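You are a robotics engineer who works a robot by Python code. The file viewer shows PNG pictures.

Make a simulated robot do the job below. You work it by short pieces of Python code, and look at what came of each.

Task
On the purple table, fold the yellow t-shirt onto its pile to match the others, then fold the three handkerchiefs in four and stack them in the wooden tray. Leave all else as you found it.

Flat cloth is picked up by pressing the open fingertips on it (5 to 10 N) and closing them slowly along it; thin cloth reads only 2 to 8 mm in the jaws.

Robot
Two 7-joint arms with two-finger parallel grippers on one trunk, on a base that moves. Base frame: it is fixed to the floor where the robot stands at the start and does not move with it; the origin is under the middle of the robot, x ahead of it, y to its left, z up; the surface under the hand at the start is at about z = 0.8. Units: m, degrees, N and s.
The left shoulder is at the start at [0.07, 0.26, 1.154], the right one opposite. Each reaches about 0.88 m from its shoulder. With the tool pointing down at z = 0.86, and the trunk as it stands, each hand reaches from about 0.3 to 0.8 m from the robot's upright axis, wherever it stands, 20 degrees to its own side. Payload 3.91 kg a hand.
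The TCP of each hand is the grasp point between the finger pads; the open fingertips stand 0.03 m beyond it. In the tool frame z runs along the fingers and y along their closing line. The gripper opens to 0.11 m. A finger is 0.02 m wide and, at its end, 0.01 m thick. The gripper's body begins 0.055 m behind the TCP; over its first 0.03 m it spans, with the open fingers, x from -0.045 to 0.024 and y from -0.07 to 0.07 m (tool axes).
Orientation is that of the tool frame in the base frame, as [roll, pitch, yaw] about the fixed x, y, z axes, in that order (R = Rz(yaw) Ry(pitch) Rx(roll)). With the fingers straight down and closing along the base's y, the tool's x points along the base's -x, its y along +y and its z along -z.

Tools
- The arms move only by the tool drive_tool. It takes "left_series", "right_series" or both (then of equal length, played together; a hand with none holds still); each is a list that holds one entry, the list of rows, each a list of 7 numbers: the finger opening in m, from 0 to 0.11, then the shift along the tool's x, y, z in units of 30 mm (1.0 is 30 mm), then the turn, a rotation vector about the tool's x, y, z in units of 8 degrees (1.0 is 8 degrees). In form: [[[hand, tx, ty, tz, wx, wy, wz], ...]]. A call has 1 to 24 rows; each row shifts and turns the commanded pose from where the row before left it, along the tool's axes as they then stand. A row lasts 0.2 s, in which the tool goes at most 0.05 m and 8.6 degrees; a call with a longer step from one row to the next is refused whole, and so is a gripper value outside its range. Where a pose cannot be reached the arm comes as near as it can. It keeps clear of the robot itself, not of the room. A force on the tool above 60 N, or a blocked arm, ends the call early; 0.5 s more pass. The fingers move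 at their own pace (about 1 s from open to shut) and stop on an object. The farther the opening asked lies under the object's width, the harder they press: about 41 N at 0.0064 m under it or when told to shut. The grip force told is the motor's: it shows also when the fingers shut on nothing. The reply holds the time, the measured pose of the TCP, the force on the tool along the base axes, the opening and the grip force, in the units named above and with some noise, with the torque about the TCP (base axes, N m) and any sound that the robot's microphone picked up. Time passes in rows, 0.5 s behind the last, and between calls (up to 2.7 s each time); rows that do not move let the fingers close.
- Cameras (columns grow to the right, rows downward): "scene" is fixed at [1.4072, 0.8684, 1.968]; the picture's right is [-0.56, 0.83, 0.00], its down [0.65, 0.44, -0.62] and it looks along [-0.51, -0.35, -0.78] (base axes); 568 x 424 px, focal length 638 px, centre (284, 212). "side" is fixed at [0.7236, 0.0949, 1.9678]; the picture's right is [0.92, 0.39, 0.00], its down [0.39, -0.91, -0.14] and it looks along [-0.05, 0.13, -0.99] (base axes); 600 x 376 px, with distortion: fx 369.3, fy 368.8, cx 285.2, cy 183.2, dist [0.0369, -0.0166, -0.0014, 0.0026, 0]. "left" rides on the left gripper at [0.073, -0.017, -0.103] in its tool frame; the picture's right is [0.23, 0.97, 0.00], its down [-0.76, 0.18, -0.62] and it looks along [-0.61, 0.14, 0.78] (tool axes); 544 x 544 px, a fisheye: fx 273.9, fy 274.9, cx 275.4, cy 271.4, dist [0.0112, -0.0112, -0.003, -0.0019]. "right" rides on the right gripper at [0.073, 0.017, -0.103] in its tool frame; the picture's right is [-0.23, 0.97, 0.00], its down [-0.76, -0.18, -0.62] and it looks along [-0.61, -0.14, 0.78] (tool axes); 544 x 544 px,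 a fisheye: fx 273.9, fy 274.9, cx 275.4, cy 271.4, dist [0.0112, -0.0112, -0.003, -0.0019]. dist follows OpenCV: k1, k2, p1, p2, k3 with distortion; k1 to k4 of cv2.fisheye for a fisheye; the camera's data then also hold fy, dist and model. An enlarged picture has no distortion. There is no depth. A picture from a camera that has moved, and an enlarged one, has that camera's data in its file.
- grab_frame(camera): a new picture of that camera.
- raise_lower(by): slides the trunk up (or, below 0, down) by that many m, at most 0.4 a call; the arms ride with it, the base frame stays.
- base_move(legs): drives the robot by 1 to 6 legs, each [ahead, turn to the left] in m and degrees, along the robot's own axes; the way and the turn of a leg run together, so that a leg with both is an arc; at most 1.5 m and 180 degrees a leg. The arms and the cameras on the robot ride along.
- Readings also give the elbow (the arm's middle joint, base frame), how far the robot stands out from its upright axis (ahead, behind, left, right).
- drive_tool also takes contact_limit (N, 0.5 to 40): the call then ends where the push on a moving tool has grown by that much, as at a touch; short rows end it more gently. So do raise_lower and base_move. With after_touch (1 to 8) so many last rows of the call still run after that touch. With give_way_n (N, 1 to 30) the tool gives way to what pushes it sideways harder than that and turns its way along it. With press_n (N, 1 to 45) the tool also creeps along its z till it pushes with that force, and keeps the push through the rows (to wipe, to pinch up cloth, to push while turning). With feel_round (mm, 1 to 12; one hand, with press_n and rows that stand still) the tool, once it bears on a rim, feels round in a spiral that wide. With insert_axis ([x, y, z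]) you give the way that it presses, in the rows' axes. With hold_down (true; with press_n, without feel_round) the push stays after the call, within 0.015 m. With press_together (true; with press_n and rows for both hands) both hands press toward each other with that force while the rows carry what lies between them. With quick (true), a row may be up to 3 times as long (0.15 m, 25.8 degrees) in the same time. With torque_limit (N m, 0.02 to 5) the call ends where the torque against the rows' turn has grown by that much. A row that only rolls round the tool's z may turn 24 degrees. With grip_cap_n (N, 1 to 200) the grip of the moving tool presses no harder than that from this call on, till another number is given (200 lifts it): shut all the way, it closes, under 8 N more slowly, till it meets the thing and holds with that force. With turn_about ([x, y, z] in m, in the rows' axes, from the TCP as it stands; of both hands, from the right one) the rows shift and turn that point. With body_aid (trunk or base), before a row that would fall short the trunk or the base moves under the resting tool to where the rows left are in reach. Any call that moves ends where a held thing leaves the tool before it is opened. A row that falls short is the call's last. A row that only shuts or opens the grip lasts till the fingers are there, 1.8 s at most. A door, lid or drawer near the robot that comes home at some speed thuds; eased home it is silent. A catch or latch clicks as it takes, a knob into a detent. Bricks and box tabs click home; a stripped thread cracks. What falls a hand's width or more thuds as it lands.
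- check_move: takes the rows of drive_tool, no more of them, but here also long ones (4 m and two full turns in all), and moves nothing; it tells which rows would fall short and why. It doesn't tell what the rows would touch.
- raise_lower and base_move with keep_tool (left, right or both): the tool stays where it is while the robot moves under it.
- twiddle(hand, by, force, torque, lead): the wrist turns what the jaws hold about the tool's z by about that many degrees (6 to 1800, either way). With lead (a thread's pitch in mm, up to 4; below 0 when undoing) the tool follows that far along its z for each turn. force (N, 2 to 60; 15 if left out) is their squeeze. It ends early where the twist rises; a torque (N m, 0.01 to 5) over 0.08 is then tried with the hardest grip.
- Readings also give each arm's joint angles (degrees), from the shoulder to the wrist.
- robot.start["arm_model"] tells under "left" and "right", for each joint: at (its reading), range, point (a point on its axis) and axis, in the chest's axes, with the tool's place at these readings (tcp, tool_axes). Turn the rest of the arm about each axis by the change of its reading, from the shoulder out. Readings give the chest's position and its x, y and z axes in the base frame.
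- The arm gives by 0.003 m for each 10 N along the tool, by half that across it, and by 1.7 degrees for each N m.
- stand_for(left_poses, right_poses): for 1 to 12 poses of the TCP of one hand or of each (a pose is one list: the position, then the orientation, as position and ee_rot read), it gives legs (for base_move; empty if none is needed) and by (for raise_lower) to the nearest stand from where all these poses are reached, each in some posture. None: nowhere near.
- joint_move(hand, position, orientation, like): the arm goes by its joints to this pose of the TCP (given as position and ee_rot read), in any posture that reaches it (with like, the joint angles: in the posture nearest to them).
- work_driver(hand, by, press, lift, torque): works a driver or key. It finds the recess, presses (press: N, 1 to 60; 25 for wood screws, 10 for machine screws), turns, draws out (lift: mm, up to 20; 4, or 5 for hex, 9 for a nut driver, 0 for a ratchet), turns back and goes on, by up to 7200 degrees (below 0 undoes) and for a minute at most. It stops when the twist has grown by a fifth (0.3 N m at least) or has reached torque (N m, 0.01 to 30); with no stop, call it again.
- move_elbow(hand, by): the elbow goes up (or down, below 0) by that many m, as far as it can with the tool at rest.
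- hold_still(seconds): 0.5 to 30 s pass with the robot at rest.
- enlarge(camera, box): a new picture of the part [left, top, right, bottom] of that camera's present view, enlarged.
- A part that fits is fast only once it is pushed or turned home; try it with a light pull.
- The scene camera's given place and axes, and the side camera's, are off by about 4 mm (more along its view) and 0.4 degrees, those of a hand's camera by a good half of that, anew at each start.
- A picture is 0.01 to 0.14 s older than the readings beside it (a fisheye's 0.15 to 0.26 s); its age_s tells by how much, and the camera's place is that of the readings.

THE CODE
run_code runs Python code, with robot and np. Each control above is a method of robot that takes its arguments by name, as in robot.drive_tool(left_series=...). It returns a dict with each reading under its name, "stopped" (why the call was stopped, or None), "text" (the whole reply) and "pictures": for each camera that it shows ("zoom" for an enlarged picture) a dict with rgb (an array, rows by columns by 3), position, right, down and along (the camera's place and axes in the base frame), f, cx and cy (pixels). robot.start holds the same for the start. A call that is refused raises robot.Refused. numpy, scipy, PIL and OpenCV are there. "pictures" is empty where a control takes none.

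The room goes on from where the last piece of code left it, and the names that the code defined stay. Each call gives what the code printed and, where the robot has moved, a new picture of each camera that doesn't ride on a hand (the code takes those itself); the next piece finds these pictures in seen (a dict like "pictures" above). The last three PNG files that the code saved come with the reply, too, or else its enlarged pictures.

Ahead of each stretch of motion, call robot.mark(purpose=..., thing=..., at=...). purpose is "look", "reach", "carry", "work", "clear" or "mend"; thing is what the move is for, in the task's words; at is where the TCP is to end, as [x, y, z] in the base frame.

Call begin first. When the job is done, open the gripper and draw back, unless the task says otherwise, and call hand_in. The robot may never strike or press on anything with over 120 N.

Request:
begin()

```text
The code runs in /workdir/runs/start0.
t: 0.0
left_position: [0.4539, 0.4425, 0.9991]
left_ee_rot: [179.9, 0.0, 180.0]
left_wrist_force: [0.0, 0.0, 0.0]
left_moment: [0.0, 0.0, 0.0]
left_finger_gap: 0.11
left_finger_force: 0.0
left_joint angles: [-36.6, 130.5, 28.6, 112.5, -63.4, 23.1, 140.5]
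left_elbow: [0.245, 0.538, 1.344]
right_position: [0.4555, -0.0335, 1.0044]
right_ee_rot: [-179.8, 0.1, -179.8]
right_wrist_force: [0.0, 0.0, 0.0]
right_moment: [0.0, 0.0, 0.0]
right_finger_gap: 0.11
right_finger_force: 0.1
right_joint angles: [137.5, -5.0, -135.0, 109.3, -30.6, 31.3, -158.6]
right_elbow: [0.34, -0.205, 1.416]
trunk travel left (down, up): [-0.664, 0.276]
robot x, y, heading: [0.0034, 0.0006, -0.4]
stands out: [0.51, 0.28, 0.62, 0.32]
chest position: [0.0002, 0.0003, 1.154]
chest axes: [[1.0, 0.0, -0.0002], [0.0, 1.0, -0.0002], [0.0002, 0.0002, 1.0]]
at 0 s; pictures: scene, side
```

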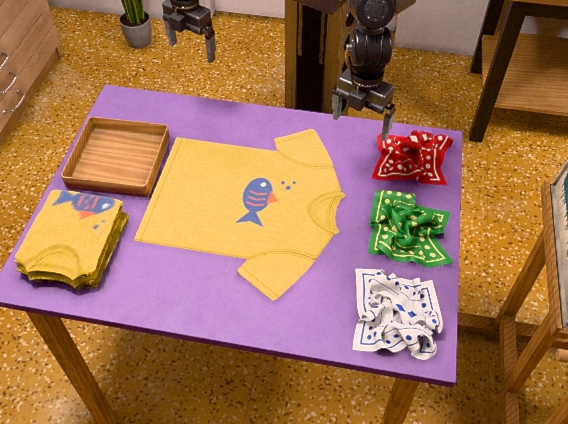

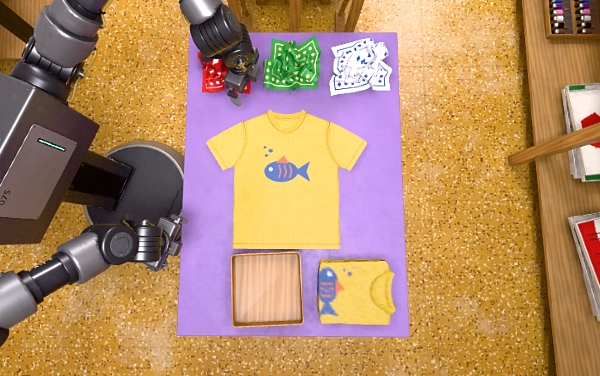

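```python
import cv2, numpy as np, json
from PIL import Image
print(robot.start.keys())
for k,v in robot.start['pictures'].items():
    print(k,{a:b for a,b in v.items() if a!='rgb'})
print(robot.start['arm_model'])
r1=robot.enlarge(camera='side',box=[300,235,420,345])
r2=robot.enlarge(camera='side',box=[190,95,390,265])
r3=robot.enlarge(camera='scene',box=[0,170,150,310])
print(r1['pictures']['zoom']['rgb'].shape,{a:b for a,b in r1['pictures']['zoom'].items() if a!='rgb'})
```

```text
dict_keys(['stopped', 'text', 't', 'left_position', 'left_ee_rot', 'left_wrist_force', 'left_moment', 'left_finger_gap', 'left_finger_force', 'left_joint angles', 'left_elbow', 'right_position', 'right_ee_rot', 'right_wrist_force', 'right_moment', 'right_finger_gap', 'right_finger_force', 'right_joint angles', 'right_elbow', 'trunk travel left (down, up)', 'robot x, y, heading', 'stands out', 'chest position', 'chest axes', 'pictures', 'arm_model'])
scene {'position': array([1.4072, 0.8684, 1.968 ]), 'right': array([-0.5599,  0.8286,  0.    ]), 'down': array([ 0.6493,  0.4387, -0.6212]), 'along': array([-0.5147, -0.3478, -0.7837]), 'f': 638.1, 'cx': 284.0, 'cy': 212.0, 'age_s': 0.093}
right {'position': array([ 0.3814, -0.0159,  1.1067]), 'right': array([ 0.2245,  0.9745, -0.0019]), 'down': array([ 0.7618, -0.1743,  0.624 ]), 'along': array([ 0.6077, -0.1416, -0.7814]), 'f': 273.9, 'cx': 275.4, 'cy': 271.4, 'fy': 274.9, 'dist': array([ 0.0112, -0.0112, -0.003 , -0.0019]), 'model': 'fisheye', 'age_s': 0.249}
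left {'position': array([0.3795, 0.426 , 1.1017]), 'right': array([-0.2266,  0.974 ,  0.0027]), 'down': array([0.7625, 0.1758, 0.6227]), 'along': array([ 0.606 ,  0.1432, -0.7824]), 'f': 273.9, 'cx': 275.4, 'cy': 271.4, 'fy': 274.9, 'dist': array([ 0.0112, -0.0112, -0.003 , -0.0019]), 'model': 'fisheye', 'age_s': 0.248}
side {'position': array([0.7236, 0.0949, 1.9678]), 'right': array([0.9205, 0.3908, 0.    ]), 'down': array([ 0.387 , -0.9116, -0.1389]), 'along': array([-0.0543,  0.1278, -0.9903]), 'f': 369.3, 'cx': 285.2, 'cy': 183.2, 'fy': 368.8, 'dist': array([ 0.0369, -0.0166, -0.0014,  0.0026,  0.    ]), 'model': 'radial', 'age_s': 0.068}
{'left': {'at': [-36.56, 130.48, 28.58, 112.47, -63.44, 23.13, 140.49], 'range': [[-66.0, 170.0], [-23.0, 147.0], [-147.0, 147.0], [2.0, 144.0], [-84.0, 84.0], [-115.0, 115.0], [-172.0, 172.0]], 'point': [[0.0698, 0.1876, 0.0001], [0.0698, 0.2599, 0.0001], [0.1137, 0.3462, 0.0594], [0.2447, 0.5381, 0.1904], [0.4302, 0.4221, 0.1068], [0.4537, 0.4416, 0.0355], [0.4536, 0.4418, -0.0195]], 'axis': [[0.0, -1.0, -0.0002], [0.8033, 0.0001, -0.5956], [-0.3867, -0.7605, -0.5217], [-0.0136, 0.5703, -0.8213], [-0.7098, -0.584, -0.3938], [-0.636, 0.7717, 0.0019], [0.0003, -0.0022, 1.0]], 'slides': [False, False, False, False, False, False, False], 'tcp': [0.4536, 0.442, -0.1545], 'tool_axes': [[-1.0, 0.0003, 0.0003], [0.0003, 1.0, 0.0022], [-0.0003, 0.0022, -1.0]]}, 'right': {'at': [137.45, -5.01, -134.97, 109.31, -30.64, 31.29, -158.61], 'range': [[-66.0, 170.0], [-23.0, 147.0], [-147.0, 147.0], [2.0, 144.0], [-84.0, 84.0], [-115.0, 115.0], [-172.0, 172.0]], 'point': [[0.0698, -0.188, 0.0], [0.0698, -0.2604, 0.0], [0.1463, -0.2505, 0.0834], [0.3395, -0.2056, 0.2616], [0.4174, -0.0481, 0.1068], [0.4549, -0.0335, 0.0405], [0.455, -0.0336, -0.0145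]], 'axis': [[0.0, -1.0, -0.0002], [0.7368, 0.0001, -0.6761], [0.6735, 0.0871, 0.734], [-0.563, 0.704, 0.433], [0.794, 0.3153, 0.5198], [-0.3675, 0.93, -0.0028], [0.0015, -0.0024, -1.0]], 'slides': [False, False, False, False, False, False, False], 'tcp': [0.4552, -0.0339, -0.1495], 'tool_axes': [[-1.0, -0.003, -0.0015], [-0.003, 1.0, -0.0024], [0.0015, -0.0024, -1.0]]}}
(377, 600, 3) {'position': array([0.7236, 0.0949, 1.9678]), 'right': array([0.9205, 0.3908, 0.    ]), 'down': array([ 0.387 , -0.9116, -0.1389]), 'along': array([-0.0543,  0.1278, -0.9903]), 'f': 1268.9, 'cx': 45.1, 'cy': -177.5, 'age_s': 0.068}
at 0 s; pictures: 002_zoom.png, 003_zoom.png, 004_zoom.png
```

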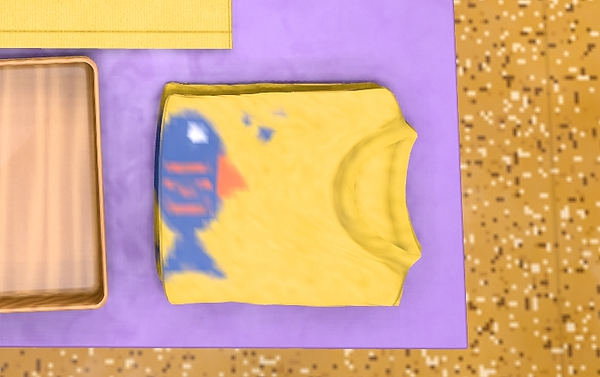

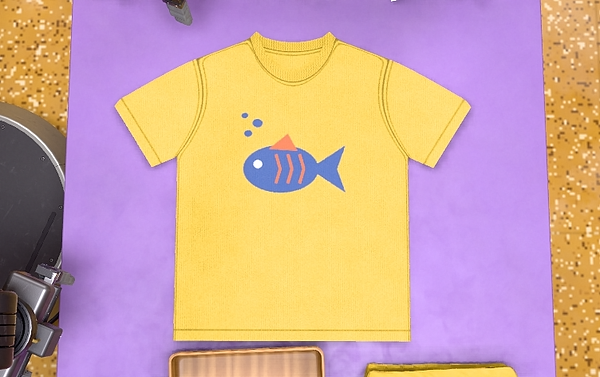

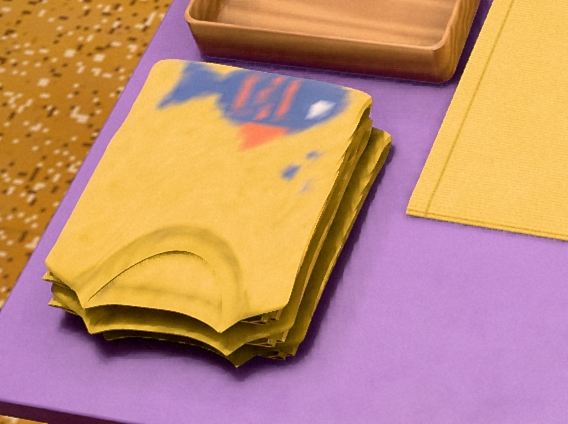

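```python
r1=robot.enlarge(camera='scene',box=[8,230,103,301])
r2=robot.enlarge(camera='scene',box=[60,185,155,300])
r3=robot.enlarge(camera='side',box=[190,20,410,115])
```

```text
at 0 s; pictures: 005_zoom.png, 006_zoom.png, 007_zoom.png
```

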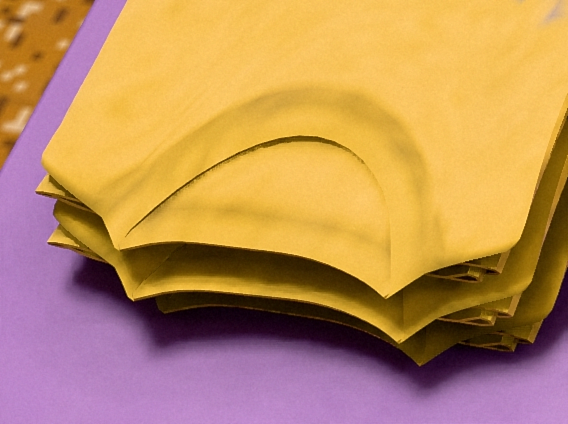

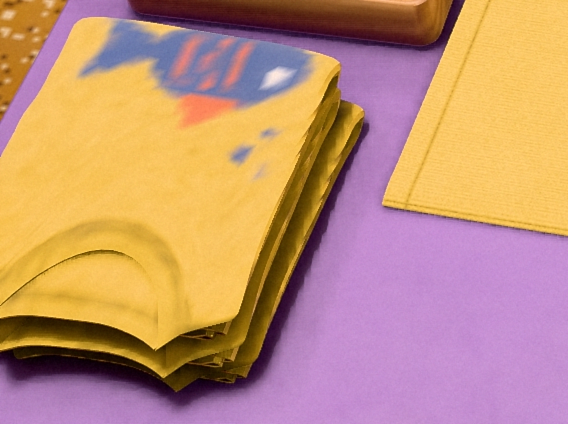

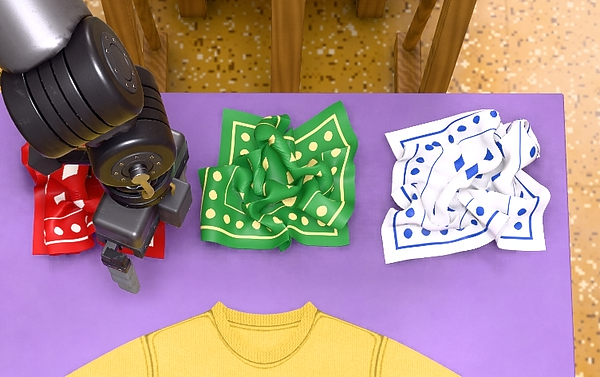

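```python
a=robot.grab_frame(camera='left'); b=robot.grab_frame(camera='right')
Image.fromarray(a['pictures']['left']['rgb']).resize((1088,1088),Image.LANCZOS).save('l.png')
Image.fromarray(b['pictures']['right']['rgb']).resize((1088,1088),Image.LANCZOS).save('r.png')
r3=robot.enlarge(camera='scene',box=[330,110,480,380])
Image.fromarray(r3['pictures']['zoom']['rgb']).save('z.png')
```

```text
at 0 s; pictures: l.png, r.png, z.png
```

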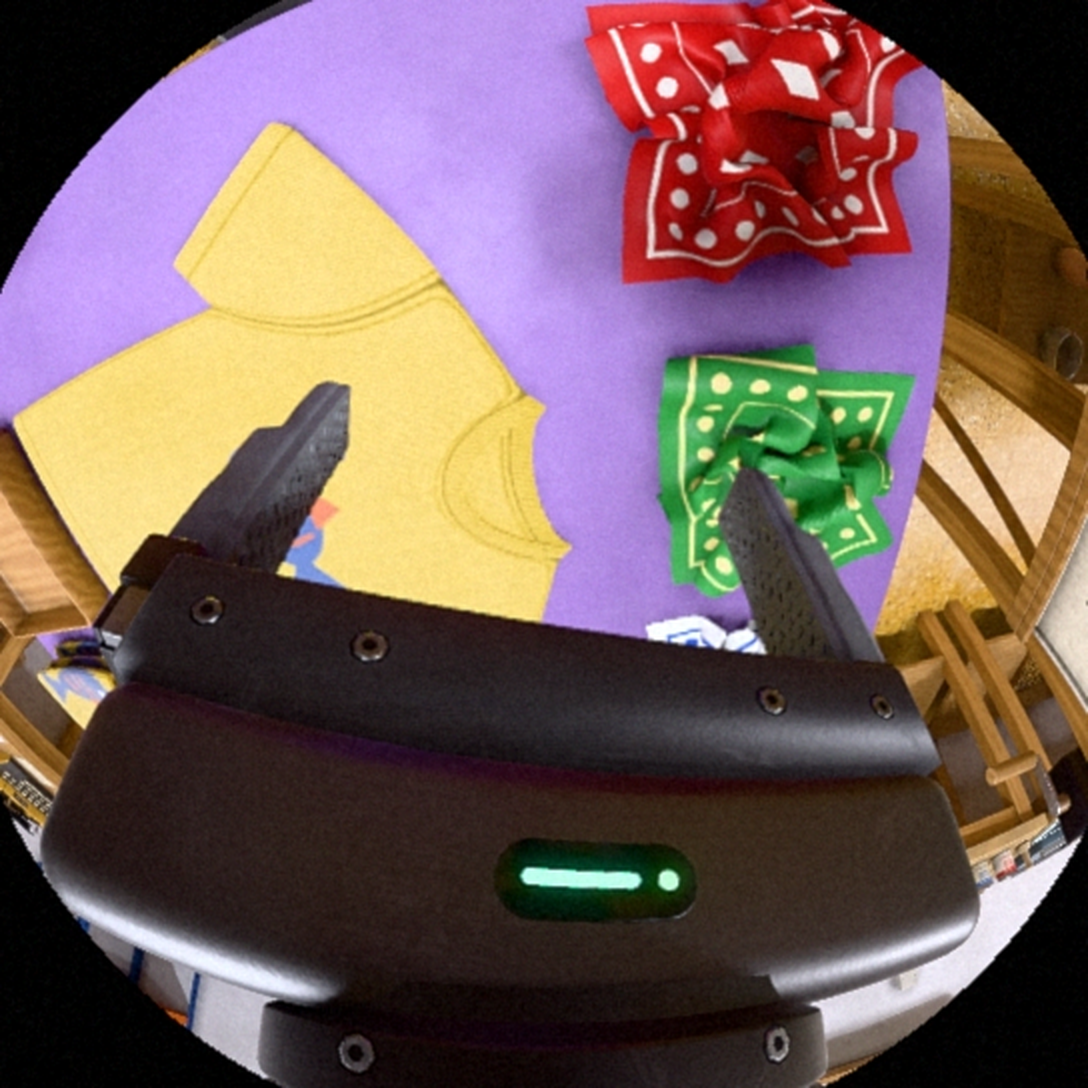

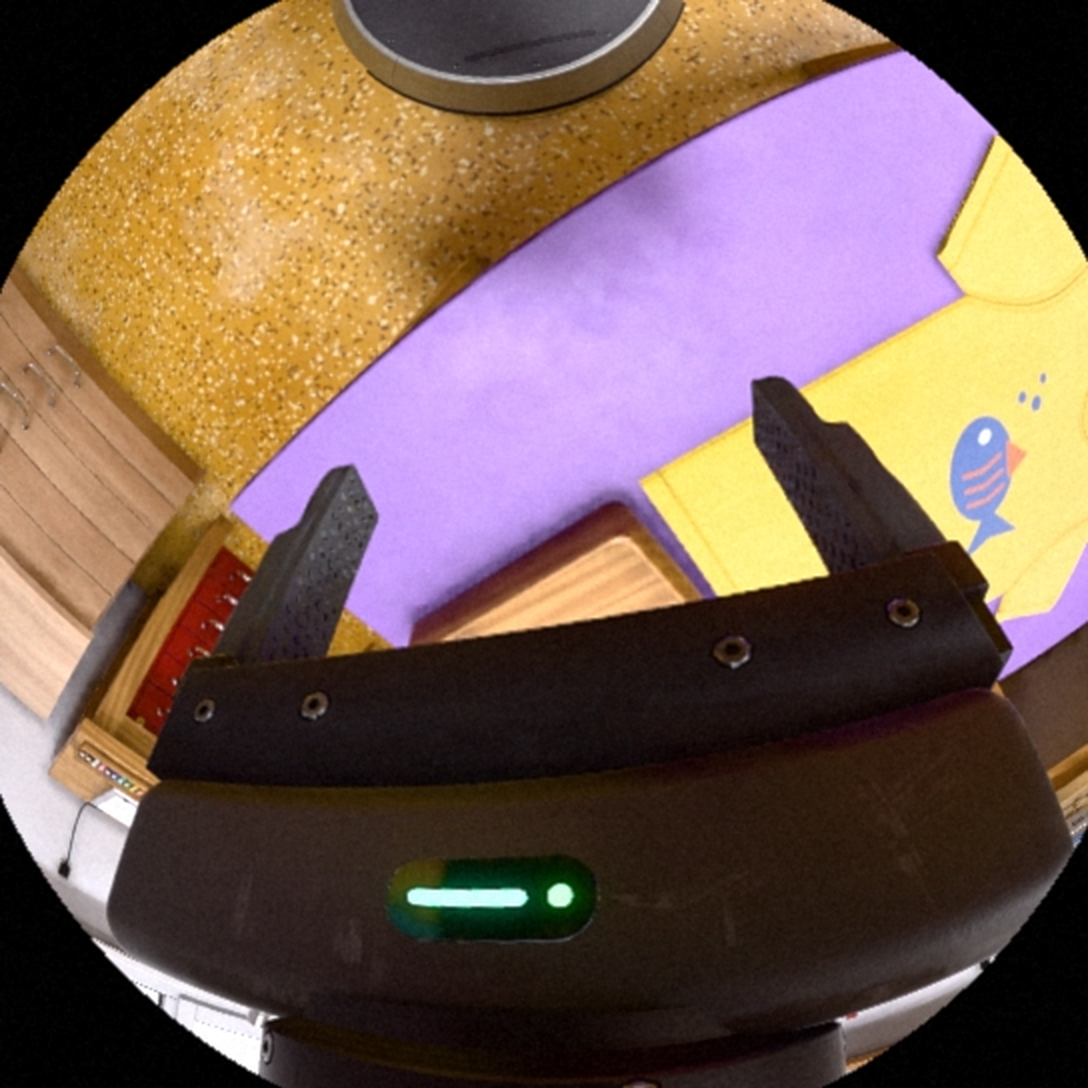

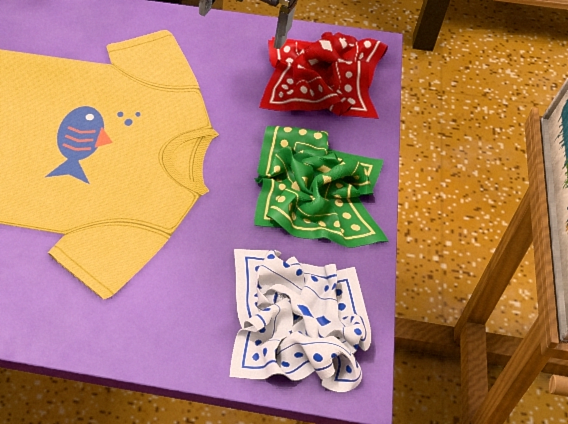

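```python
import numpy as np, cv2
from scipy.spatial.transform import Rotation as Rot
from PIL import Image
np.set_printoptions(precision=4,suppress=True,linewidth=150)
def Kof(p): return np.array([[p['f'],0,p['cx']],[0,p.get('fy',p['f']),p['cy']],[0,0,1.]])
def Rof(p): return np.array([p['right'],p['down'],p['along']],float)
def ray(p,uv):
    uv=np.array(uv,float).reshape(-1,1,2); m=p.get('model')
    if m=='fisheye': n=cv2.fisheye.undistortPoints(uv,Kof(p),np.array(p['dist'],float))
    elif m=='radial': n=cv2.undistortPoints(uv,Kof(p),np.array(p['dist'],float))
    else: n=cv2.undistortPoints(uv,Kof(p),None)
    n=n.reshape(-1,2); d=np.c_[n,np.ones(len(n))]@Rof(p)
    return d/np.linalg.norm(d,axis=1)[:,None]
def onz(p,uv,z):
    d=ray(p,uv); o=np.array(p['position']); t=(z-o[2])/d[:,2]
    return o+d*t[:,None]
def proj(p,P):
    P=np.array(P,float).reshape(-1,3); c=(P-np.array(p['position']))@Rof(p).T; m=p.get('model')
    K=Kof(p)
    if m=='fisheye':
        r=np.hypot(c[:,0],c[:,1]); th=np.arctan2(r,c[:,2]); k=p['dist']
        td=th*(1+k[0]*th**2+k[1]*th**4+k[2]*th**6+k[3]*th**8)
        x=c[:,0]/np.maximum(r,1e-9)*td; y=c[:,1]/np.maximum(r,1e-9)*td
        bad=th>1.35; x[bad]=99;y[bad]=99
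    else:
        x=c[:,0]/c[:,2]; y=c[:,1]/c[:,2]
        if m=='radial':
            k1,k2,p1,p2,k3=p['dist']; r2=x*x+y*y; f=1+k1*r2+k2*r2**2+k3*r2**3
            x,y=x*f+2*p1*x*y+p2*(r2+2*x*x), y*f+p1*(r2+2*y*y)+2*p2*x*y
    return np.c_[K[0,0]*x+K[0,2],K[1,1]*y+K[1,2]]
def tri(obs):
    A=np.zeros((3,3));b=np.zeros(3); L=[]
    for p,uv in obs:
        d=ray(p,uv)[0]; o=np.array(p['position']); M=np.eye(3)-np.outer(d,d); A+=M;b+=M@o; L.append((M,o))
    X=np.linalg.solve(A,b); return X,[round(float(np.linalg.norm(M@(X-o))),4) for M,o in L]
S0=robot.start['pictures']; sc=S0['scene']; sd=S0['side']; L0=a['pictures']['left']; R0=b['pictures']['right']
for n,u1,u2 in [('near right tbl',(105,85),(177,336)),('near left',(462,131),(190,33)),('far left',(456,381),(397,33)),
  ('hem near',(176,138),(233,248)),('hem far',(135,240),(340,248)),('sleeve far tip',(275,300),(367,143)),('sleeve near tip',(314,129),(206,142))]:
    print(n,tri([(sc,u1),(sd,u2)]), onz(sd,u2,0.8),onz(sc,u1,0.8))
print(tri([(sd,(233,248)),(R0,(320,240.5))]),tri([(sc,(176,138)),(R0,(320,240.5))]))
print(tri([(sd,(206,142)),(L0,(140,61))]),tri([(R0,(498,67)),(L0,(140,61))]))
```

```text
near right tbl (array([ 0.5434, -0.311 ,  0.7996]), [0.0029, 0.0029]) [[ 0.5413 -0.3089  0.8   ]] [[ 0.5457 -0.3129  0.8   ]]
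near left (array([0.1701, 0.5853, 0.8104]), [0.0001, 0.0001]) [[0.1652 0.5897 0.8   ]] [[0.1589 0.5828 0.8   ]]
far left (array([0.8033, 0.8572, 0.8052]), [0.0017, 0.0017]) [[0.8048 0.8592 0.8   ]] [[0.7991 0.8582 0.8   ]]
hem near (array([ 0.5941, -0.0088,  0.8053]), [0.0052, 0.0052]) [[ 0.5896 -0.0059  0.8   ]] [[ 0.5944 -0.0161  0.8   ]]
hem far (array([0.8967, 0.1228, 0.8071]), [0.0023, 0.0023]) [[0.8959 0.1245 0.8   ]] [[0.8952 0.1165 0.8   ]]
sleeve far tip (array([0.8501, 0.4683, 0.806 ]), [0.0008, 0.0008]) [[0.8514 0.4696 0.8   ]] [[0.8466 0.4667 0.8   ]]
sleeve near tip (array([0.3751, 0.2666, 0.8103]), [0.0019, 0.0019]) [[0.3705 0.2694 0.8   ]] [[0.3678 0.2604 0.8   ]]
(array([ 0.5882, -0.0041,  0.7916]), [0.0026, 0.0026]) (array([ 0.5899, -0.009 ,  0.7972]), [0.0089, 0.0089])
(array([0.3668, 0.2706, 0.7903]), [0.0008, 0.0008]) (array([0.3641, 0.2757, 0.8013]), [0.0025, 0.0025])
at 0 s; pictures: none, as the robot has not moved
```

```python
ZT=0.80
c1=onz(sd,(177,336),ZT)[0];c2=onz(sd,(190,33),ZT)[0];c3=onz(sd,(397,33),ZT)[0];c4=onz(sd,(409.5,337),ZT)[0]
print(c1,c2,c3,c4)
for p_,q_ in[(c1,c4),(c2,c3)]: print(np.degrees(np.arctan2(*(q_-p_)[1::-1])),np.linalg.norm(q_-p_))
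for p_,q_ in[(c1,c2),(c4,c3)]: print(np.degrees(np.arctan2(*(q_-p_)[1::-1]))-90,np.linalg.norm(q_-p_))
TH=np.radians(23.0)
EU=np.array([np.cos(TH),np.sin(TH),0]);EV=np.array([-np.sin(TH),np.cos(TH),0]);EZ=np.array([0,0,1.])
def W(u,v,z): return u*EU+v*EV+z*EZ
def T(P):
    P=np.array(P,float); return np.stack([P@EU,P@EV,P[...,2]],-1)
print(T(np.array([c1,c2,c3,c4])))
def ortho(p,u0,u1,v0,v1,z=0.80,s=1000,grid=0.05,name=None,pts=None):
    # picture: up = +u (away from robot), left = +v
    H=int(round((u1-u0)*s));Wd=int(round((v1-v0)*s))
    vv,uu=np.meshgrid(v1-(np.arange(Wd)+.5)/s,u1-(np.arange(H)+.5)/s)
    P=uu.reshape(-1,1)*EU+vv.reshape(-1,1)*EV+z*EZ
    q=proj(p,P).astype(np.float32).reshape(H,Wd,2)
    im=cv2.remap(np.ascontiguousarray(p['rgb']),q[...,0],q[...,1],cv2.INTER_CUBIC)
    if grid:
        ov=im.copy()
        for u in np.arange(np.ceil(u0/grid-1e-6),np.floor(u1/grid+1e-6)+1)*grid:
            y=int((u1-u)*s); cv2.line(ov,(0,y),(Wd,y),(0,0,0),1)
        for v in np.arange(np.ceil(v0/grid-1e-6),np.floor(v1/grid+1e-6)+1)*grid:
            x=int((v1-v)*s); cv2.line(ov,(x,0),(x,H),(0,0,0),1)
        im=cv2.addWeighted(im,0.75,ov,0.25,0)
        for u in np.arange(np.ceil(u0/grid-1e-6),np.floor(u1/grid+1e-6)+1)*grid:
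            cv2.putText(im,'%.2f'%u,(2,int((u1-u)*s)-2),0,0.4,(0,0,0),1,cv2.LINE_AA)
        for v in np.arange(np.ceil(v0/grid-1e-6),np.floor(v1/grid+1e-6)+1)*grid:
            cv2.putText(im,'%.2f'%v,(int((v1-v)*s)+2,12),0,0.4,(0,0,0),1,cv2.LINE_AA)
    if pts is not None:
        for (u,v) in pts: cv2.circle(im,(int((v1-v)*s),int((u1-u)*s)),4,(255,0,255),1,cv2.LINE_AA)
    if name: Image.fromarray(im).save(name)
    return im
def zoom(cam,u0,u1,v0,v1,z=0.80):
    p=S0[cam]; q=proj(p,[W(u,v,z) for u in(u0,u1) for v in(v0,v1)])
    h,w=p['rgb'].shape[:2]
    box=[int(max(0,q[:,0].min())),int(max(0,q[:,1].min())),int(min(w,q[:,0].max()+1)),int(min(h,q[:,1].max()+1))]
    return robot.enlarge(camera=cam,box=box)['pictures']['zoom']
def view(cam,u0,u1,v0,v1,z=0.80,name=None,s=None,grid=0.05,pts=None):
    p=zoom(cam,u0,u1,v0,v1,z)
    if s is None: s=int(1000/max(u1-u0,v1-v0))
    ortho(p,u0,u1,v0,v1,z,s,grid,name,pts); return p
ortho(sd,0.3,1.15,-0.55,0.55,name='o1.png'); ortho(sc,0.3,1.15,-0.55,0.55,name='o2.png')
```

```text
[ 0.5413 -0.3089  0.8   ] [0.1652 0.5897 0.8   ] [0.8048 0.8592 0.8   ] [ 1.1827 -0.0378  0.8   ]
22.90776055132655 0.6962882721189794
22.844541648911843 0.6941146246471032
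22.71591731481115 0.9741327438791832
22.843739759661332 0.9733620203250141
[[ 0.3776 -0.4958  0.8   ]
 [ 0.3824  0.4783  0.8   ]
 [ 1.0766  0.4764  0.8   ]
 [ 1.0739 -0.4969  0.8   ]]
at 0 s; pictures: o1.png, o2.png
```

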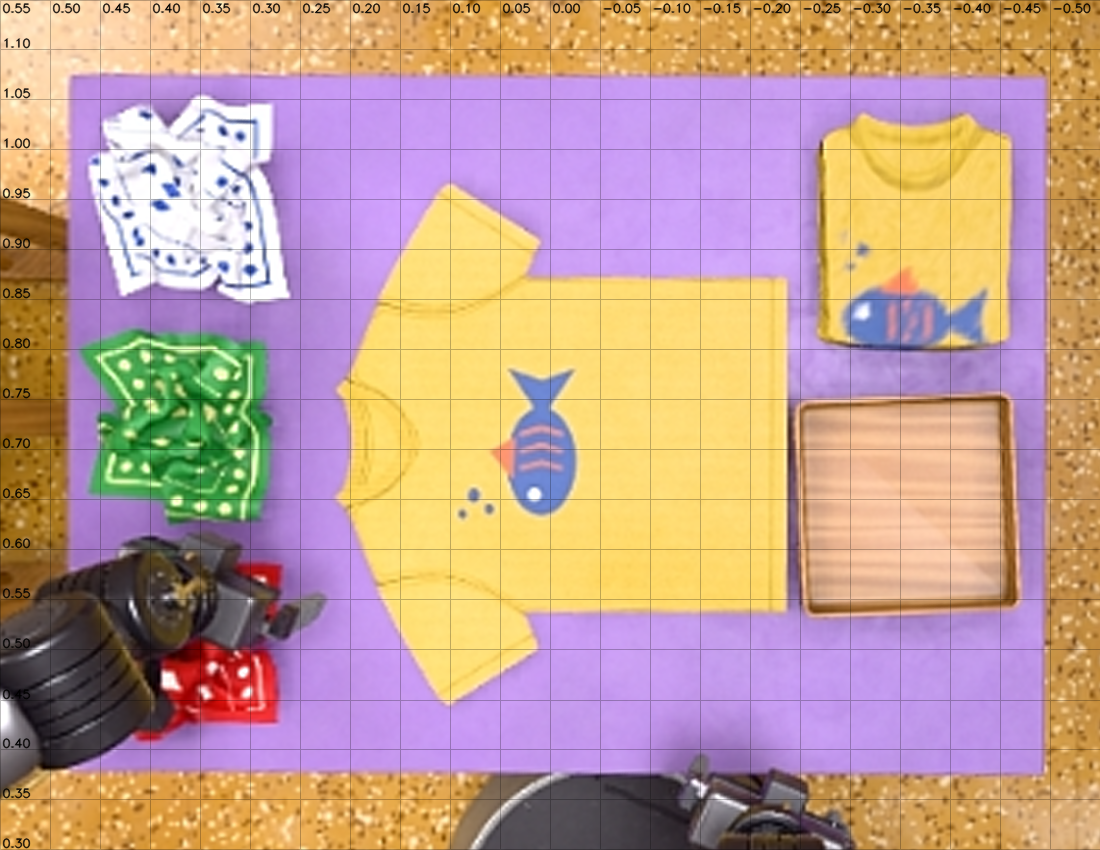

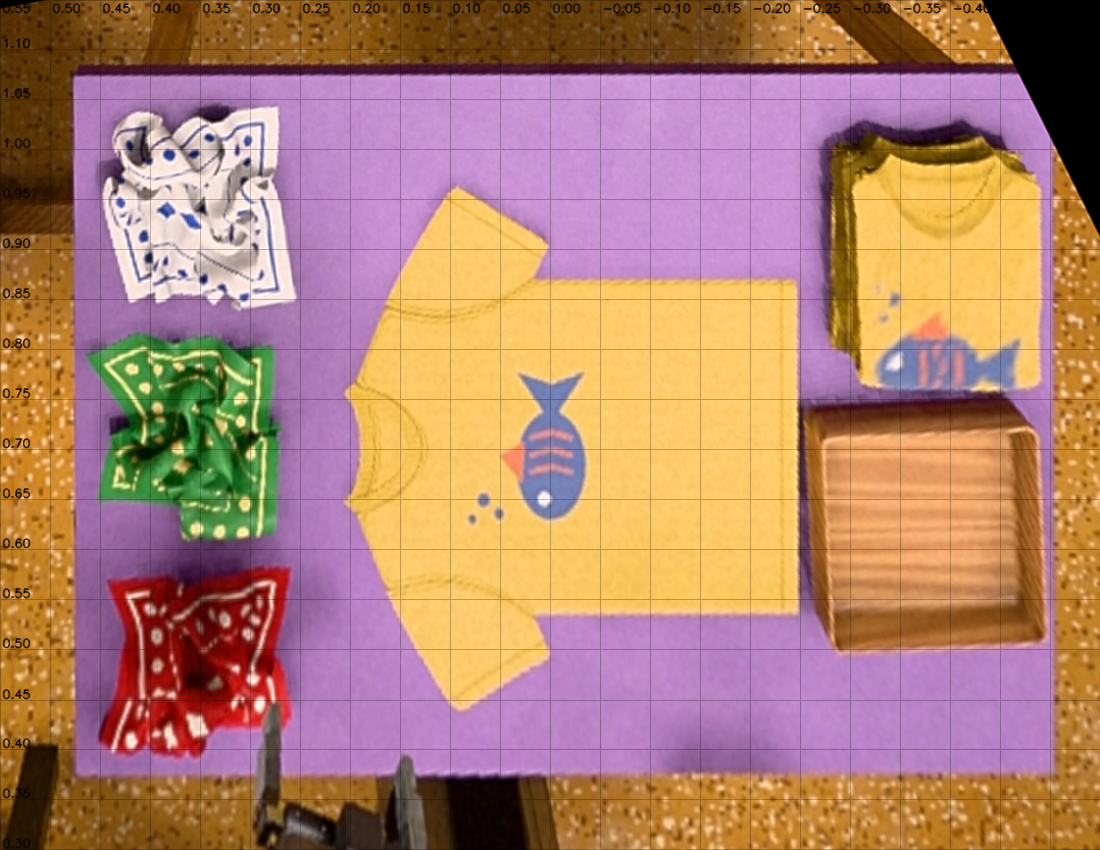

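```python
zs=robot.enlarge(camera='side',box=[300,235,420,345])['pictures']['zoom']
zc=robot.enlarge(camera='scene',box=[0,170,150,310])['pictures']['zoom']
for n,u1,u2 in [('eye',(197,133),(320,109)),('collar tipL',(417,136),(220,332)),('collar tipR',(421,256),(84,309)),('fin',(248,187),(244,150)),('cornerL',(166,97),(371,97)),('cornerR',(169,303),(157,61))]:
    X,e=tri([(zs,u1),(zc,u2)]); print(n,T(X),e)
for n,u1,u2 in [('tray nl',(232,254),(168,125)),('tray fl',(300,252),(151,186)),('tray fr',(303,323),(62,177)),('tray nr',(233,326),(91,118))]:
    X,e=tri([(sd,u1),(sc,u2)]); print(n,T(X),e)
print('shelf leg',T(onz(sc,(473,141),0)),'plant',T(onz(sc,(138,45),0)),'drawers',T(onz(sc,(62,52),0)),T(onz(sc,(0,140),0)))
print('easel feet',T(onz(sc,(460,325),0)),T(onz(sc,(510,330),0)),T(onz(sc,(495,410),0)))
for z in (0.8,1.0,1.2): print(z,T(onz(sc,[(543,190),(556,340),(568,165)],z)))
Image.fromarray(sc['rgb']).resize((1136,848),Image.LANCZOS).save('a.png')
Image.fromarray(sd['rgb']).resize((1200,752),Image.LANCZOS).save('b.png')
```

```text
eye [ 0.8333 -0.3091  0.8627] [0.0024, 0.0024]
collar tipL [ 1.0233 -0.312   0.8511] [0.0015, 0.0015]
collar tipR [ 1.023  -0.4116  0.8498] [0.0015, 0.0015]
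fin [ 0.8762 -0.3536  0.8565] [0.0013, 0.0013]
cornerL [ 0.8084 -0.2802  0.8537] [0.0028, 0.0028]
cornerR [ 0.8083 -0.4495  0.8564] [0.0026, 0.0026]
tray nl [ 0.5466 -0.2551  0.8508] [0.0039, 0.0039]
tray fl [ 0.7456 -0.2425  0.8445] [0.0038, 0.0038]
tray fr [ 0.7556 -0.4515  0.8428] [0.0026, 0.0026]
tray nr [ 0.5519 -0.4604  0.8419] [0.0028, 0.0028]
shelf leg [[-0.4365  0.6763  0.    ]] plant [[-0.7959 -0.9637  0.    ]] drawers [[-0.6716 -1.3117  0.    ]] [[-0.0509 -1.3302  0.    ]]
easel feet [[0.4756 0.6421 0.    ]] [[0.4622 0.811  0.    ]] [[0.7591 0.7576 0.    ]]
0.8 [[0.5407 0.6696 0.8   ]
 [0.944  0.6732 0.8   ]
 [0.445  0.735  0.8   ]]
1.0 [[0.728  0.5977 1.    ]
 [1.0623 0.6006 1.    ]
 [0.6487 0.6519 1.    ]]
1.2 [[0.9153 0.5258 1.2   ]
 [1.1805 0.5281 1.2   ]
 [0.8524 0.5688 1.2   ]]
at 0 s; pictures: a.png, b.png
```

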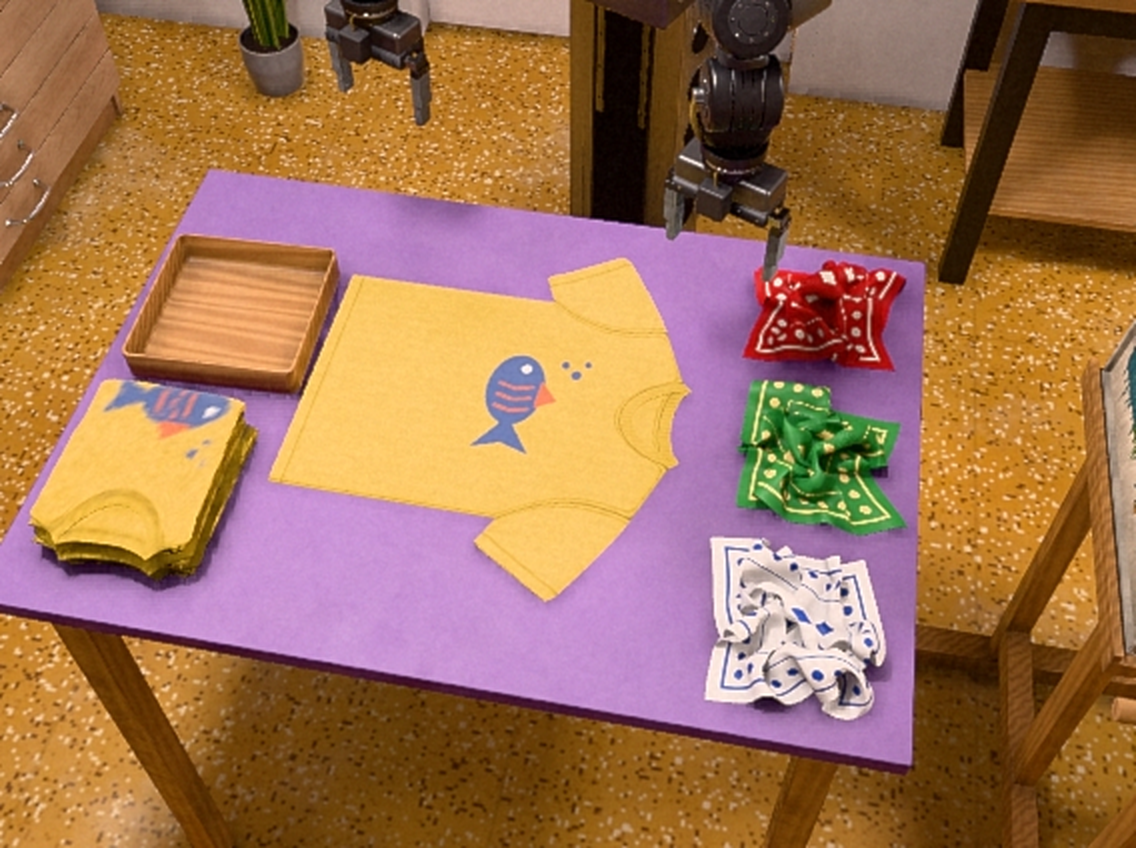

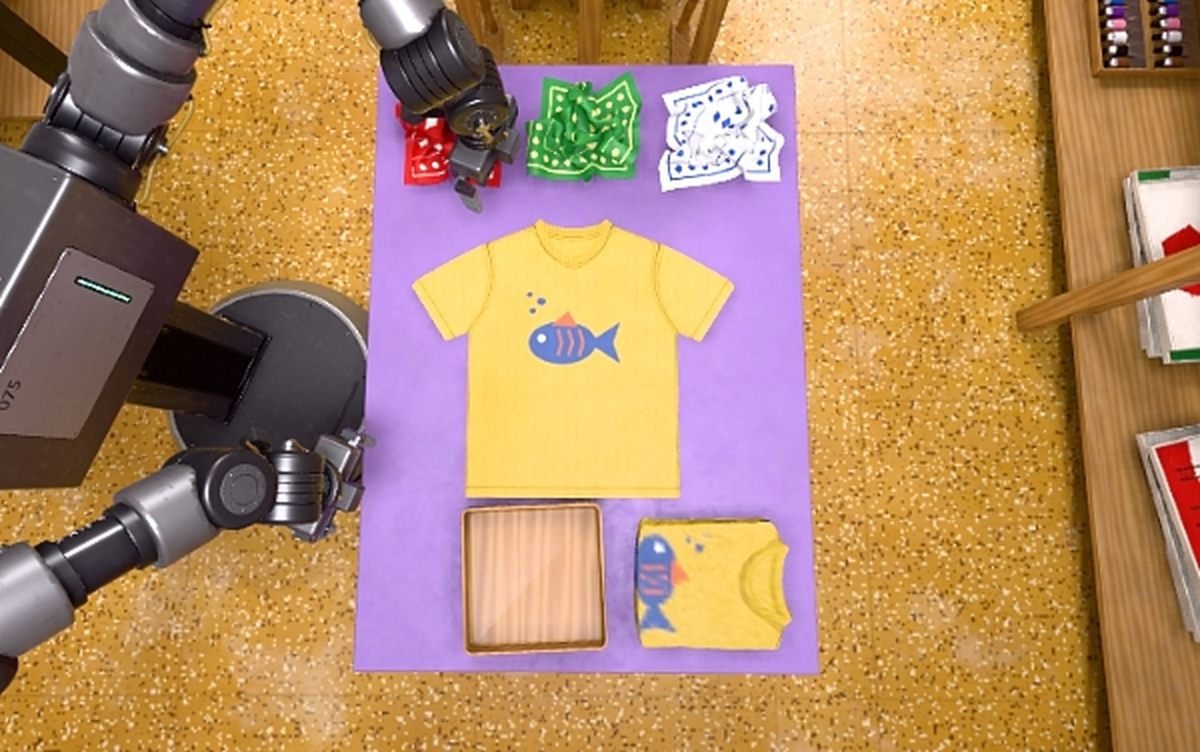

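```python
ortho(zs,0.77,1.06,-0.50,-0.23,z=0.853,s=3000,grid=0.02,name='a.png')
p=view('side',0.42,1.0,-0.28,0.25,z=0.802,name='b.png',s=1800)
AM=robot.start['arm_model']
def fk(h,q,full=False):
    m=AM[h]; R=np.eye(3); t=np.zeros(3); pts=[];axs=[]
    for i in range(7):
        ax=R@np.array(m['axis'][i]); ax/=np.linalg.norm(ax); pt=R@np.array(m['point'][i])+t
        pts.append(pt);axs.append(ax)
        Ri=Rot.from_rotvec(ax*np.radians(q[i]-m['at'][i])).as_matrix()
        R=Ri@R; t=Ri@(t-pt)+pt
    P=R@np.array(m['tcp'])+t; Rt=R@np.array(m['tool_axes']).T
    return (P,Rt,np.array(pts),np.array(axs)) if full else (P,Rt)
def ik(h,P,Rt,q0,it=60):
    q=np.array(q0,float); rg=np.array(AM[h]['range']); lo=rg[:,0]+2; hi=rg[:,1]-2
    for k in range(it):
        p,R,pts,axs=fk(h,q,True)
        e=np.r_[P-p,0.3*Rot.from_matrix(Rt@R.T).as_rotvec()]
        if np.linalg.norm(e)<3e-4: break
        J=np.r_[np.cross(axs,p-pts).T,0.3*axs.T]
        w=np.ones(7)
        for _ in range(3):
            Jw=J*w; dq=w*(Jw.T@np.linalg.solve(Jw@Jw.T+1e-3*np.eye(6),e))
            dq=np.degrees(dq); dq*=min(1,12/max(1e-9,np.abs(dq).max()))
            bad=((q+dq<lo)|(q+dq>hi))&(w>0)
            if not bad.any(): break
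            w[bad]=0
        q=np.clip(q+dq,lo,hi)
    return q,np.linalg.norm(e[:3]),np.degrees(np.linalg.norm(e[3:])/0.3)
for h in('left','right'):
    print(fk(h,AM[h]['at']))
for z in (1.2,1.3,1.4): print(z,onz(sd,[(99,122.5),(41,243)],z))
print('base rim',[onz(sd,[(183,160),(141,140),(85,205)],z) for z in (0.1,0.3)])
print('column',[onz(sd,[(132,167),(113,208)],z) for z in (0.1,0.3)])
```

```text
(array([ 0.4536,  0.442 , -0.1545]), array([[-1.    ,  0.0003, -0.0003],
       [ 0.0003,  1.    ,  0.0022],
       [ 0.0003,  0.0022, -1.    ]]))
(array([ 0.4552, -0.0339, -0.1495]), array([[-1.    , -0.003 ,  0.0015],
       [-0.003 ,  1.    , -0.0024],
       [-0.0015, -0.0024, -1.    ]]))
1.2 [[ 0.2641  0.1588  1.2   ]
 [ 0.2718 -0.1141  1.2   ]]
1.3 [[ 0.324   0.1504  1.3   ]
 [ 0.3306 -0.0869  1.3   ]]
1.4 [[ 0.3838  0.1421  1.4   ]
 [ 0.3895 -0.0596  1.4   ]]
base rim [array([[ 0.0898,  0.2412,  0.1   ],
       [-0.1541,  0.2517,  0.1   ],
       [-0.2639, -0.1612,  0.1   ]]), array([[ 0.1577,  0.2255,  0.3   ],
       [-0.0602,  0.2349,  0.3   ],
       [-0.1582, -0.1338,  0.3   ]])]
column [array([[-0.134 ,  0.1059,  0.1   ],
       [-0.1284, -0.1201,  0.1   ]]), array([[-0.0422,  0.1047,  0.3   ],
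       [-0.0372, -0.0971,  0.3   ]])]
at 0 s; pictures: a.png, b.png
```

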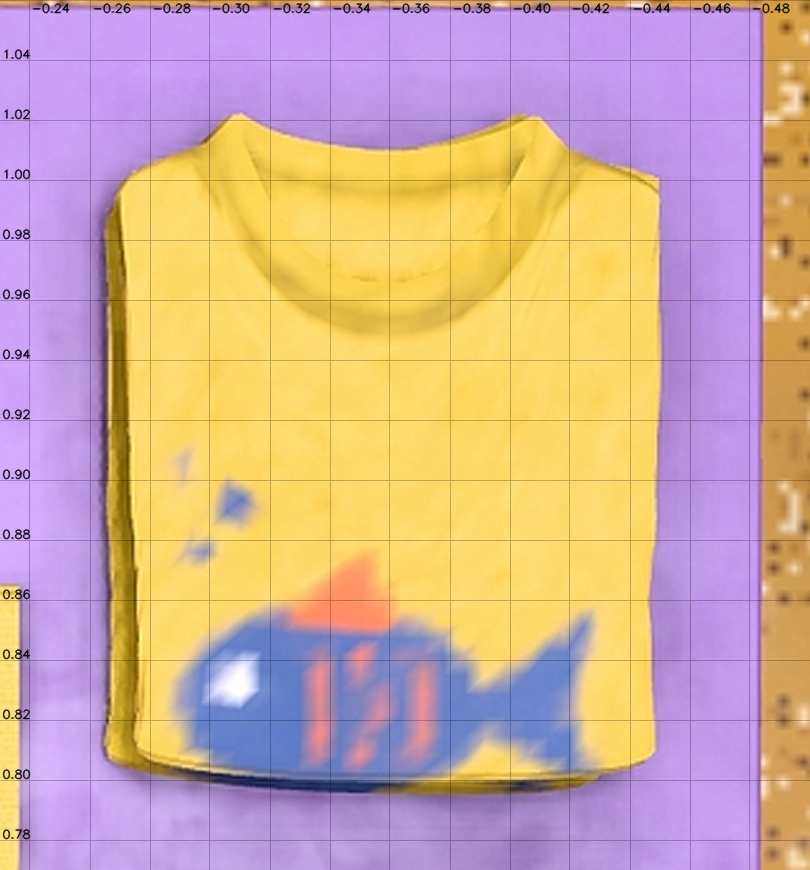

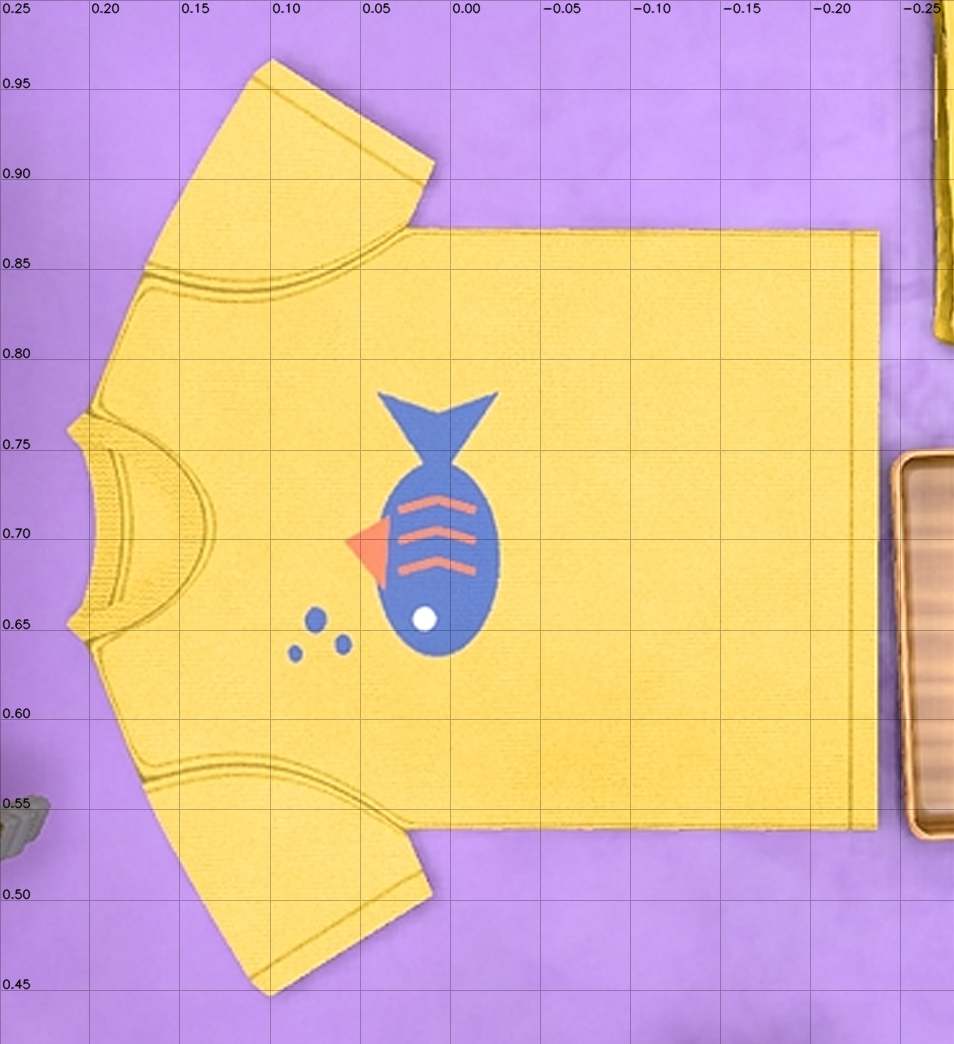

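```python
from scipy.interpolate import PchipInterpolator
from scipy.spatial.transform import Slerp
RT=np.array([EU,EV,EZ]).T   # table axes -> base
RDOWN=np.array([[-1,0,0],[0,1,0],[0,0,-1.]])
def ori(yaw=0,tilt=0,tdir=0):
    # table axes; fingers lean by tilt toward heading tdir (0 = away from the robot, 90 = left)
    ax=np.array([np.sin(np.radians(tdir)),-np.cos(np.radians(tdir)),0])
    return Rot.from_rotvec(ax*np.radians(tilt)).as_matrix()@Rot.from_euler('z',yaw,degrees=True).as_matrix()@RDOWN
cur=dict(robot.start)
def upd(r):
    for k,v in r.items():
        if k!='pictures': cur[k]=v
    return r
def tip(h):
    R=RT.T@Rot.from_euler('xyz',cur[h+'_ee_rot'],degrees=True).as_matrix()
    return T(cur[h+'_position'])+0.03*R[:,2],R
GR={'left':0.11,'right':0.11}
def wp(u,v,z,yaw=0,tilt=0,tdir=0,g=None): return (np.array([u,v,z],float),ori(yaw,tilt,tdir),g)
def tcp_of(w): return RT@(w[0]-0.03*w[1][:,2])
def sample(paths,speed=0.18,wspeed=36,ramp=2,starts=None):
    hs=list(paths); n=len(paths[hs[0]]); full={}
    for h in hs:
        p,R=starts[h][:2] if starts else tip(h); L=[(p,R,GR[h])]
        for w in paths[h]: L.append((w[0],w[1],L[-1][2] if w[2] is None else w[2]))
        full[h]=L
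    s=[0]
    for i in range(n):
        c=1e-3
        for h in hs:
            A,B=full[h][i],full[h][i+1]
            d=max(np.linalg.norm(B[0]-A[0]),np.linalg.norm(tcp_of(B)-tcp_of(A)))
            c=max(c,d/speed,np.degrees(Rot.from_matrix(A[1].T@B[1]).magnitude())/wspeed,abs(A[2]-B[2])/0.15)
        s.append(s[-1]+c)
    s=np.array(s); N=int(np.ceil(s[-1]/0.2))+ramp
    while True:
        w=np.array([min(1,(i+1)/(ramp+1),(N-i)/(ramp+1)) for i in range(N)]); ts=np.r_[0,np.cumsum(w)]/w.sum()*s[-1]; ts[-1]=s[-1]
        out={};ok=True
        for h in hs:
            L=full[h]; P=PchipInterpolator(s,np.array([x[0] for x in L]))(ts)
            Rs=Slerp(s,Rot.from_matrix(np.array([x[1] for x in L])))(np.clip(ts,0,s[-1])).as_matrix()
            G=np.interp(ts,s,[x[2] for x in L]); out[h]=list(zip(P,Rs,G))
            C=np.array([tcp_of(x) for x in out[h]])
            if np.linalg.norm(np.diff(C,axis=0),axis=1).max()>0.049: ok=False
            if max(np.degrees(Rot.from_matrix(Rs[i].T@Rs[i+1]).magnitude()) for i in range(N))>8.45: ok=False
        if ok: return out
        N+=1
def rows_of(L):
    rows=[]
    for A,B in zip(L[:-1],L[1:]):
        t=(RT@A[1]).T@(tcp_of(B)-tcp_of(A))/0.03
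        w=np.degrees(Rot.from_matrix(A[1].T@B[1]).as_rotvec())/8
        rows.append([float(np.clip(B[2],0,0.11))]+[float(x) for x in t]+[float(x) for x in w])
    return rows
def status():
    for h in('left','right'):
        p,R=tip(h); print(h,'tip',p,'z',R[:,2].round(2),'x',R[:,0].round(2),'gap',cur[h+'_finger_gap'],'gf',cur[h+'_finger_force'],'F',cur[h+'_wrist_force'],'q',cur[h+'_joint angles'],'elb',T(cur[h+'_elbow']).round(2))
    b=cur['robot x, y, heading']; print('t',cur['t'],'base uv',T([b[0],b[1],0])[:2],'hd',b[2]-23,'chest z',cur['chest position'][2],'stopped',cur['stopped'])
def check(out):
    kw={}
    for h,L in out.items():
        idx=np.unique(np.round(np.linspace(0,len(L)-1,min(len(L),25))).astype(int))
        kw[h+'_series']=[rows_of([L[i] for i in idx])]
    return robot.check_move(**kw)
def go(left=None,right=None,speed=0.18,wspeed=36,ramp=2,dry=False,hold=0,**kw):
    paths={h:p for h,p in(('left',left),('right',right)) if p}
    out=sample(paths,speed,wspeed,ramp)
    if dry:
        r=check(out); print(len(next(iter(out.values())))-1,'rows;',r['text']); return r
    R={h:rows_of(L) for h,L in out.items()}
    for h in R: R[h]+= [[R[h][-1][0],0,0,0,0,0,0]]*hold
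    n=len(next(iter(R.values()))); k=int(np.ceil(n/24)); cuts=np.round(np.linspace(0,n,k+1)).astype(int)
    for i,j in zip(cuts[:-1],cuts[1:]):
        r=upd(robot.drive_tool(**{h+'_series':[R[h][i:j]] for h in R},**kw))
        for h in R: GR[h]=R[h][j-1][0]
        if r['stopped']: print('STOPPED',r['text']); break
    for h in out:
        e=tip(h)[0]-out[h][-1][0]
        if np.linalg.norm(e)>0.004: print(h,'off by',e)
    return r
def simik(h,L,base,q0,cz=1.154,verbose=True):
    # base=(u,v,heading in table axes)
    Rb=Rot.from_euler('z',base[2],degrees=True).as_matrix(); o=np.array([base[0],base[1],cz]); q=np.array(q0,float); worst=0
    for w in L:
        P=Rb.T@(w[0]-0.03*w[1][:,2]-o); q,e,ea=ik(h,P,Rb.T@w[1],q); worst=max(worst,e+ea*0.003)
        if verbose: print(h,w[0],q.round(0),'err %.3f %.1f'%(e,ea),'elb',(Rb@fk(h,q,True)[2][3]+o).round(2))
    return q,worst
B1=(0.168,-0.035,0)
for h,v in(('left',0.172),('right',-0.218)):
    L=[wp(0.7,v,0.92,-45),wp(0.7935,v,0.805,-90),wp(0.83,v,1.0,-90,15),wp(0.93,v,1.17,-90,35),wp(0.75,v,1.03,-90,35),wp(0.53,v,0.815,-90,35)]
    simik(h,L,B1,cur[h+'_joint angles'])
```

```text
left [0.7   0.172 0.92 ] [-63. 142.  63. 113. -65.  14. 119.] err 0.048 7.5 elb [0.53 0.43 1.28]
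left [0.7935 0.172  0.805 ] [-63. 142.  43. 105. -42.   9.  66.] err 0.123 14.2 elb [0.53 0.44 1.27]
left [0.83  0.172 1.   ] [-63. 142.  71.  99. -67.   6.  62.] err 0.064 10.0 elb [0.53 0.43 1.29]
left [0.93  0.172 1.17 ] [-61. 142.  83.  88. -67.  -5.  49.] err 0.080 12.5 elb [0.52 0.43 1.31]
left [0.75  0.172 1.03 ] [-62. 143.  79. 121. -76. -13.  83.] err 0.019 3.0 elb [0.52 0.43 1.3 ]
left [0.53  0.172 0.815] [-62. 143.  23. 133. -20. -32.  66.] err 0.123 15.1 elb [0.52 0.44 1.27]
right [ 0.7   -0.218  0.92 ] [ 126.   13. -141.  104.  -43.   25. -140.] err 0.000 0.0 elb [ 0.55 -0.36  1.35]
right [ 0.7935 -0.218   0.805 ] [ 105.    8. -141.   73.  -46.   27. -110.] err 0.000 0.0 elb [ 0.61 -0.33  1.23]
right [ 0.83  -0.218  1.   ] [ 125.   11. -136.   83.  -50.   25. -108.] err 0.000 0.0 elb [ 0.56 -0.35  1.35]
right [ 0.93  -0.218  1.17 ] [ 133.    6. -139.   62.  -49.   27. -117.] err 0.000 0.0 elb [ 0.53 -0.31  1.39]
right [ 0.75  -0.218  1.03 ] [ 136.   19. -132.  120.  -51.   -8.  -86.] err 0.000 0.0 elb [ 0.51 -0.4   1.4 ]
right [ 0.53  -0.218  0.815] [  97.  -12. -143.  141.  -82.  -49.  -18.] err 0.056 3.8 elb [ 0.6  -0.2   1.18]
at 0 s; pictures: none, as the robot has not moved
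```

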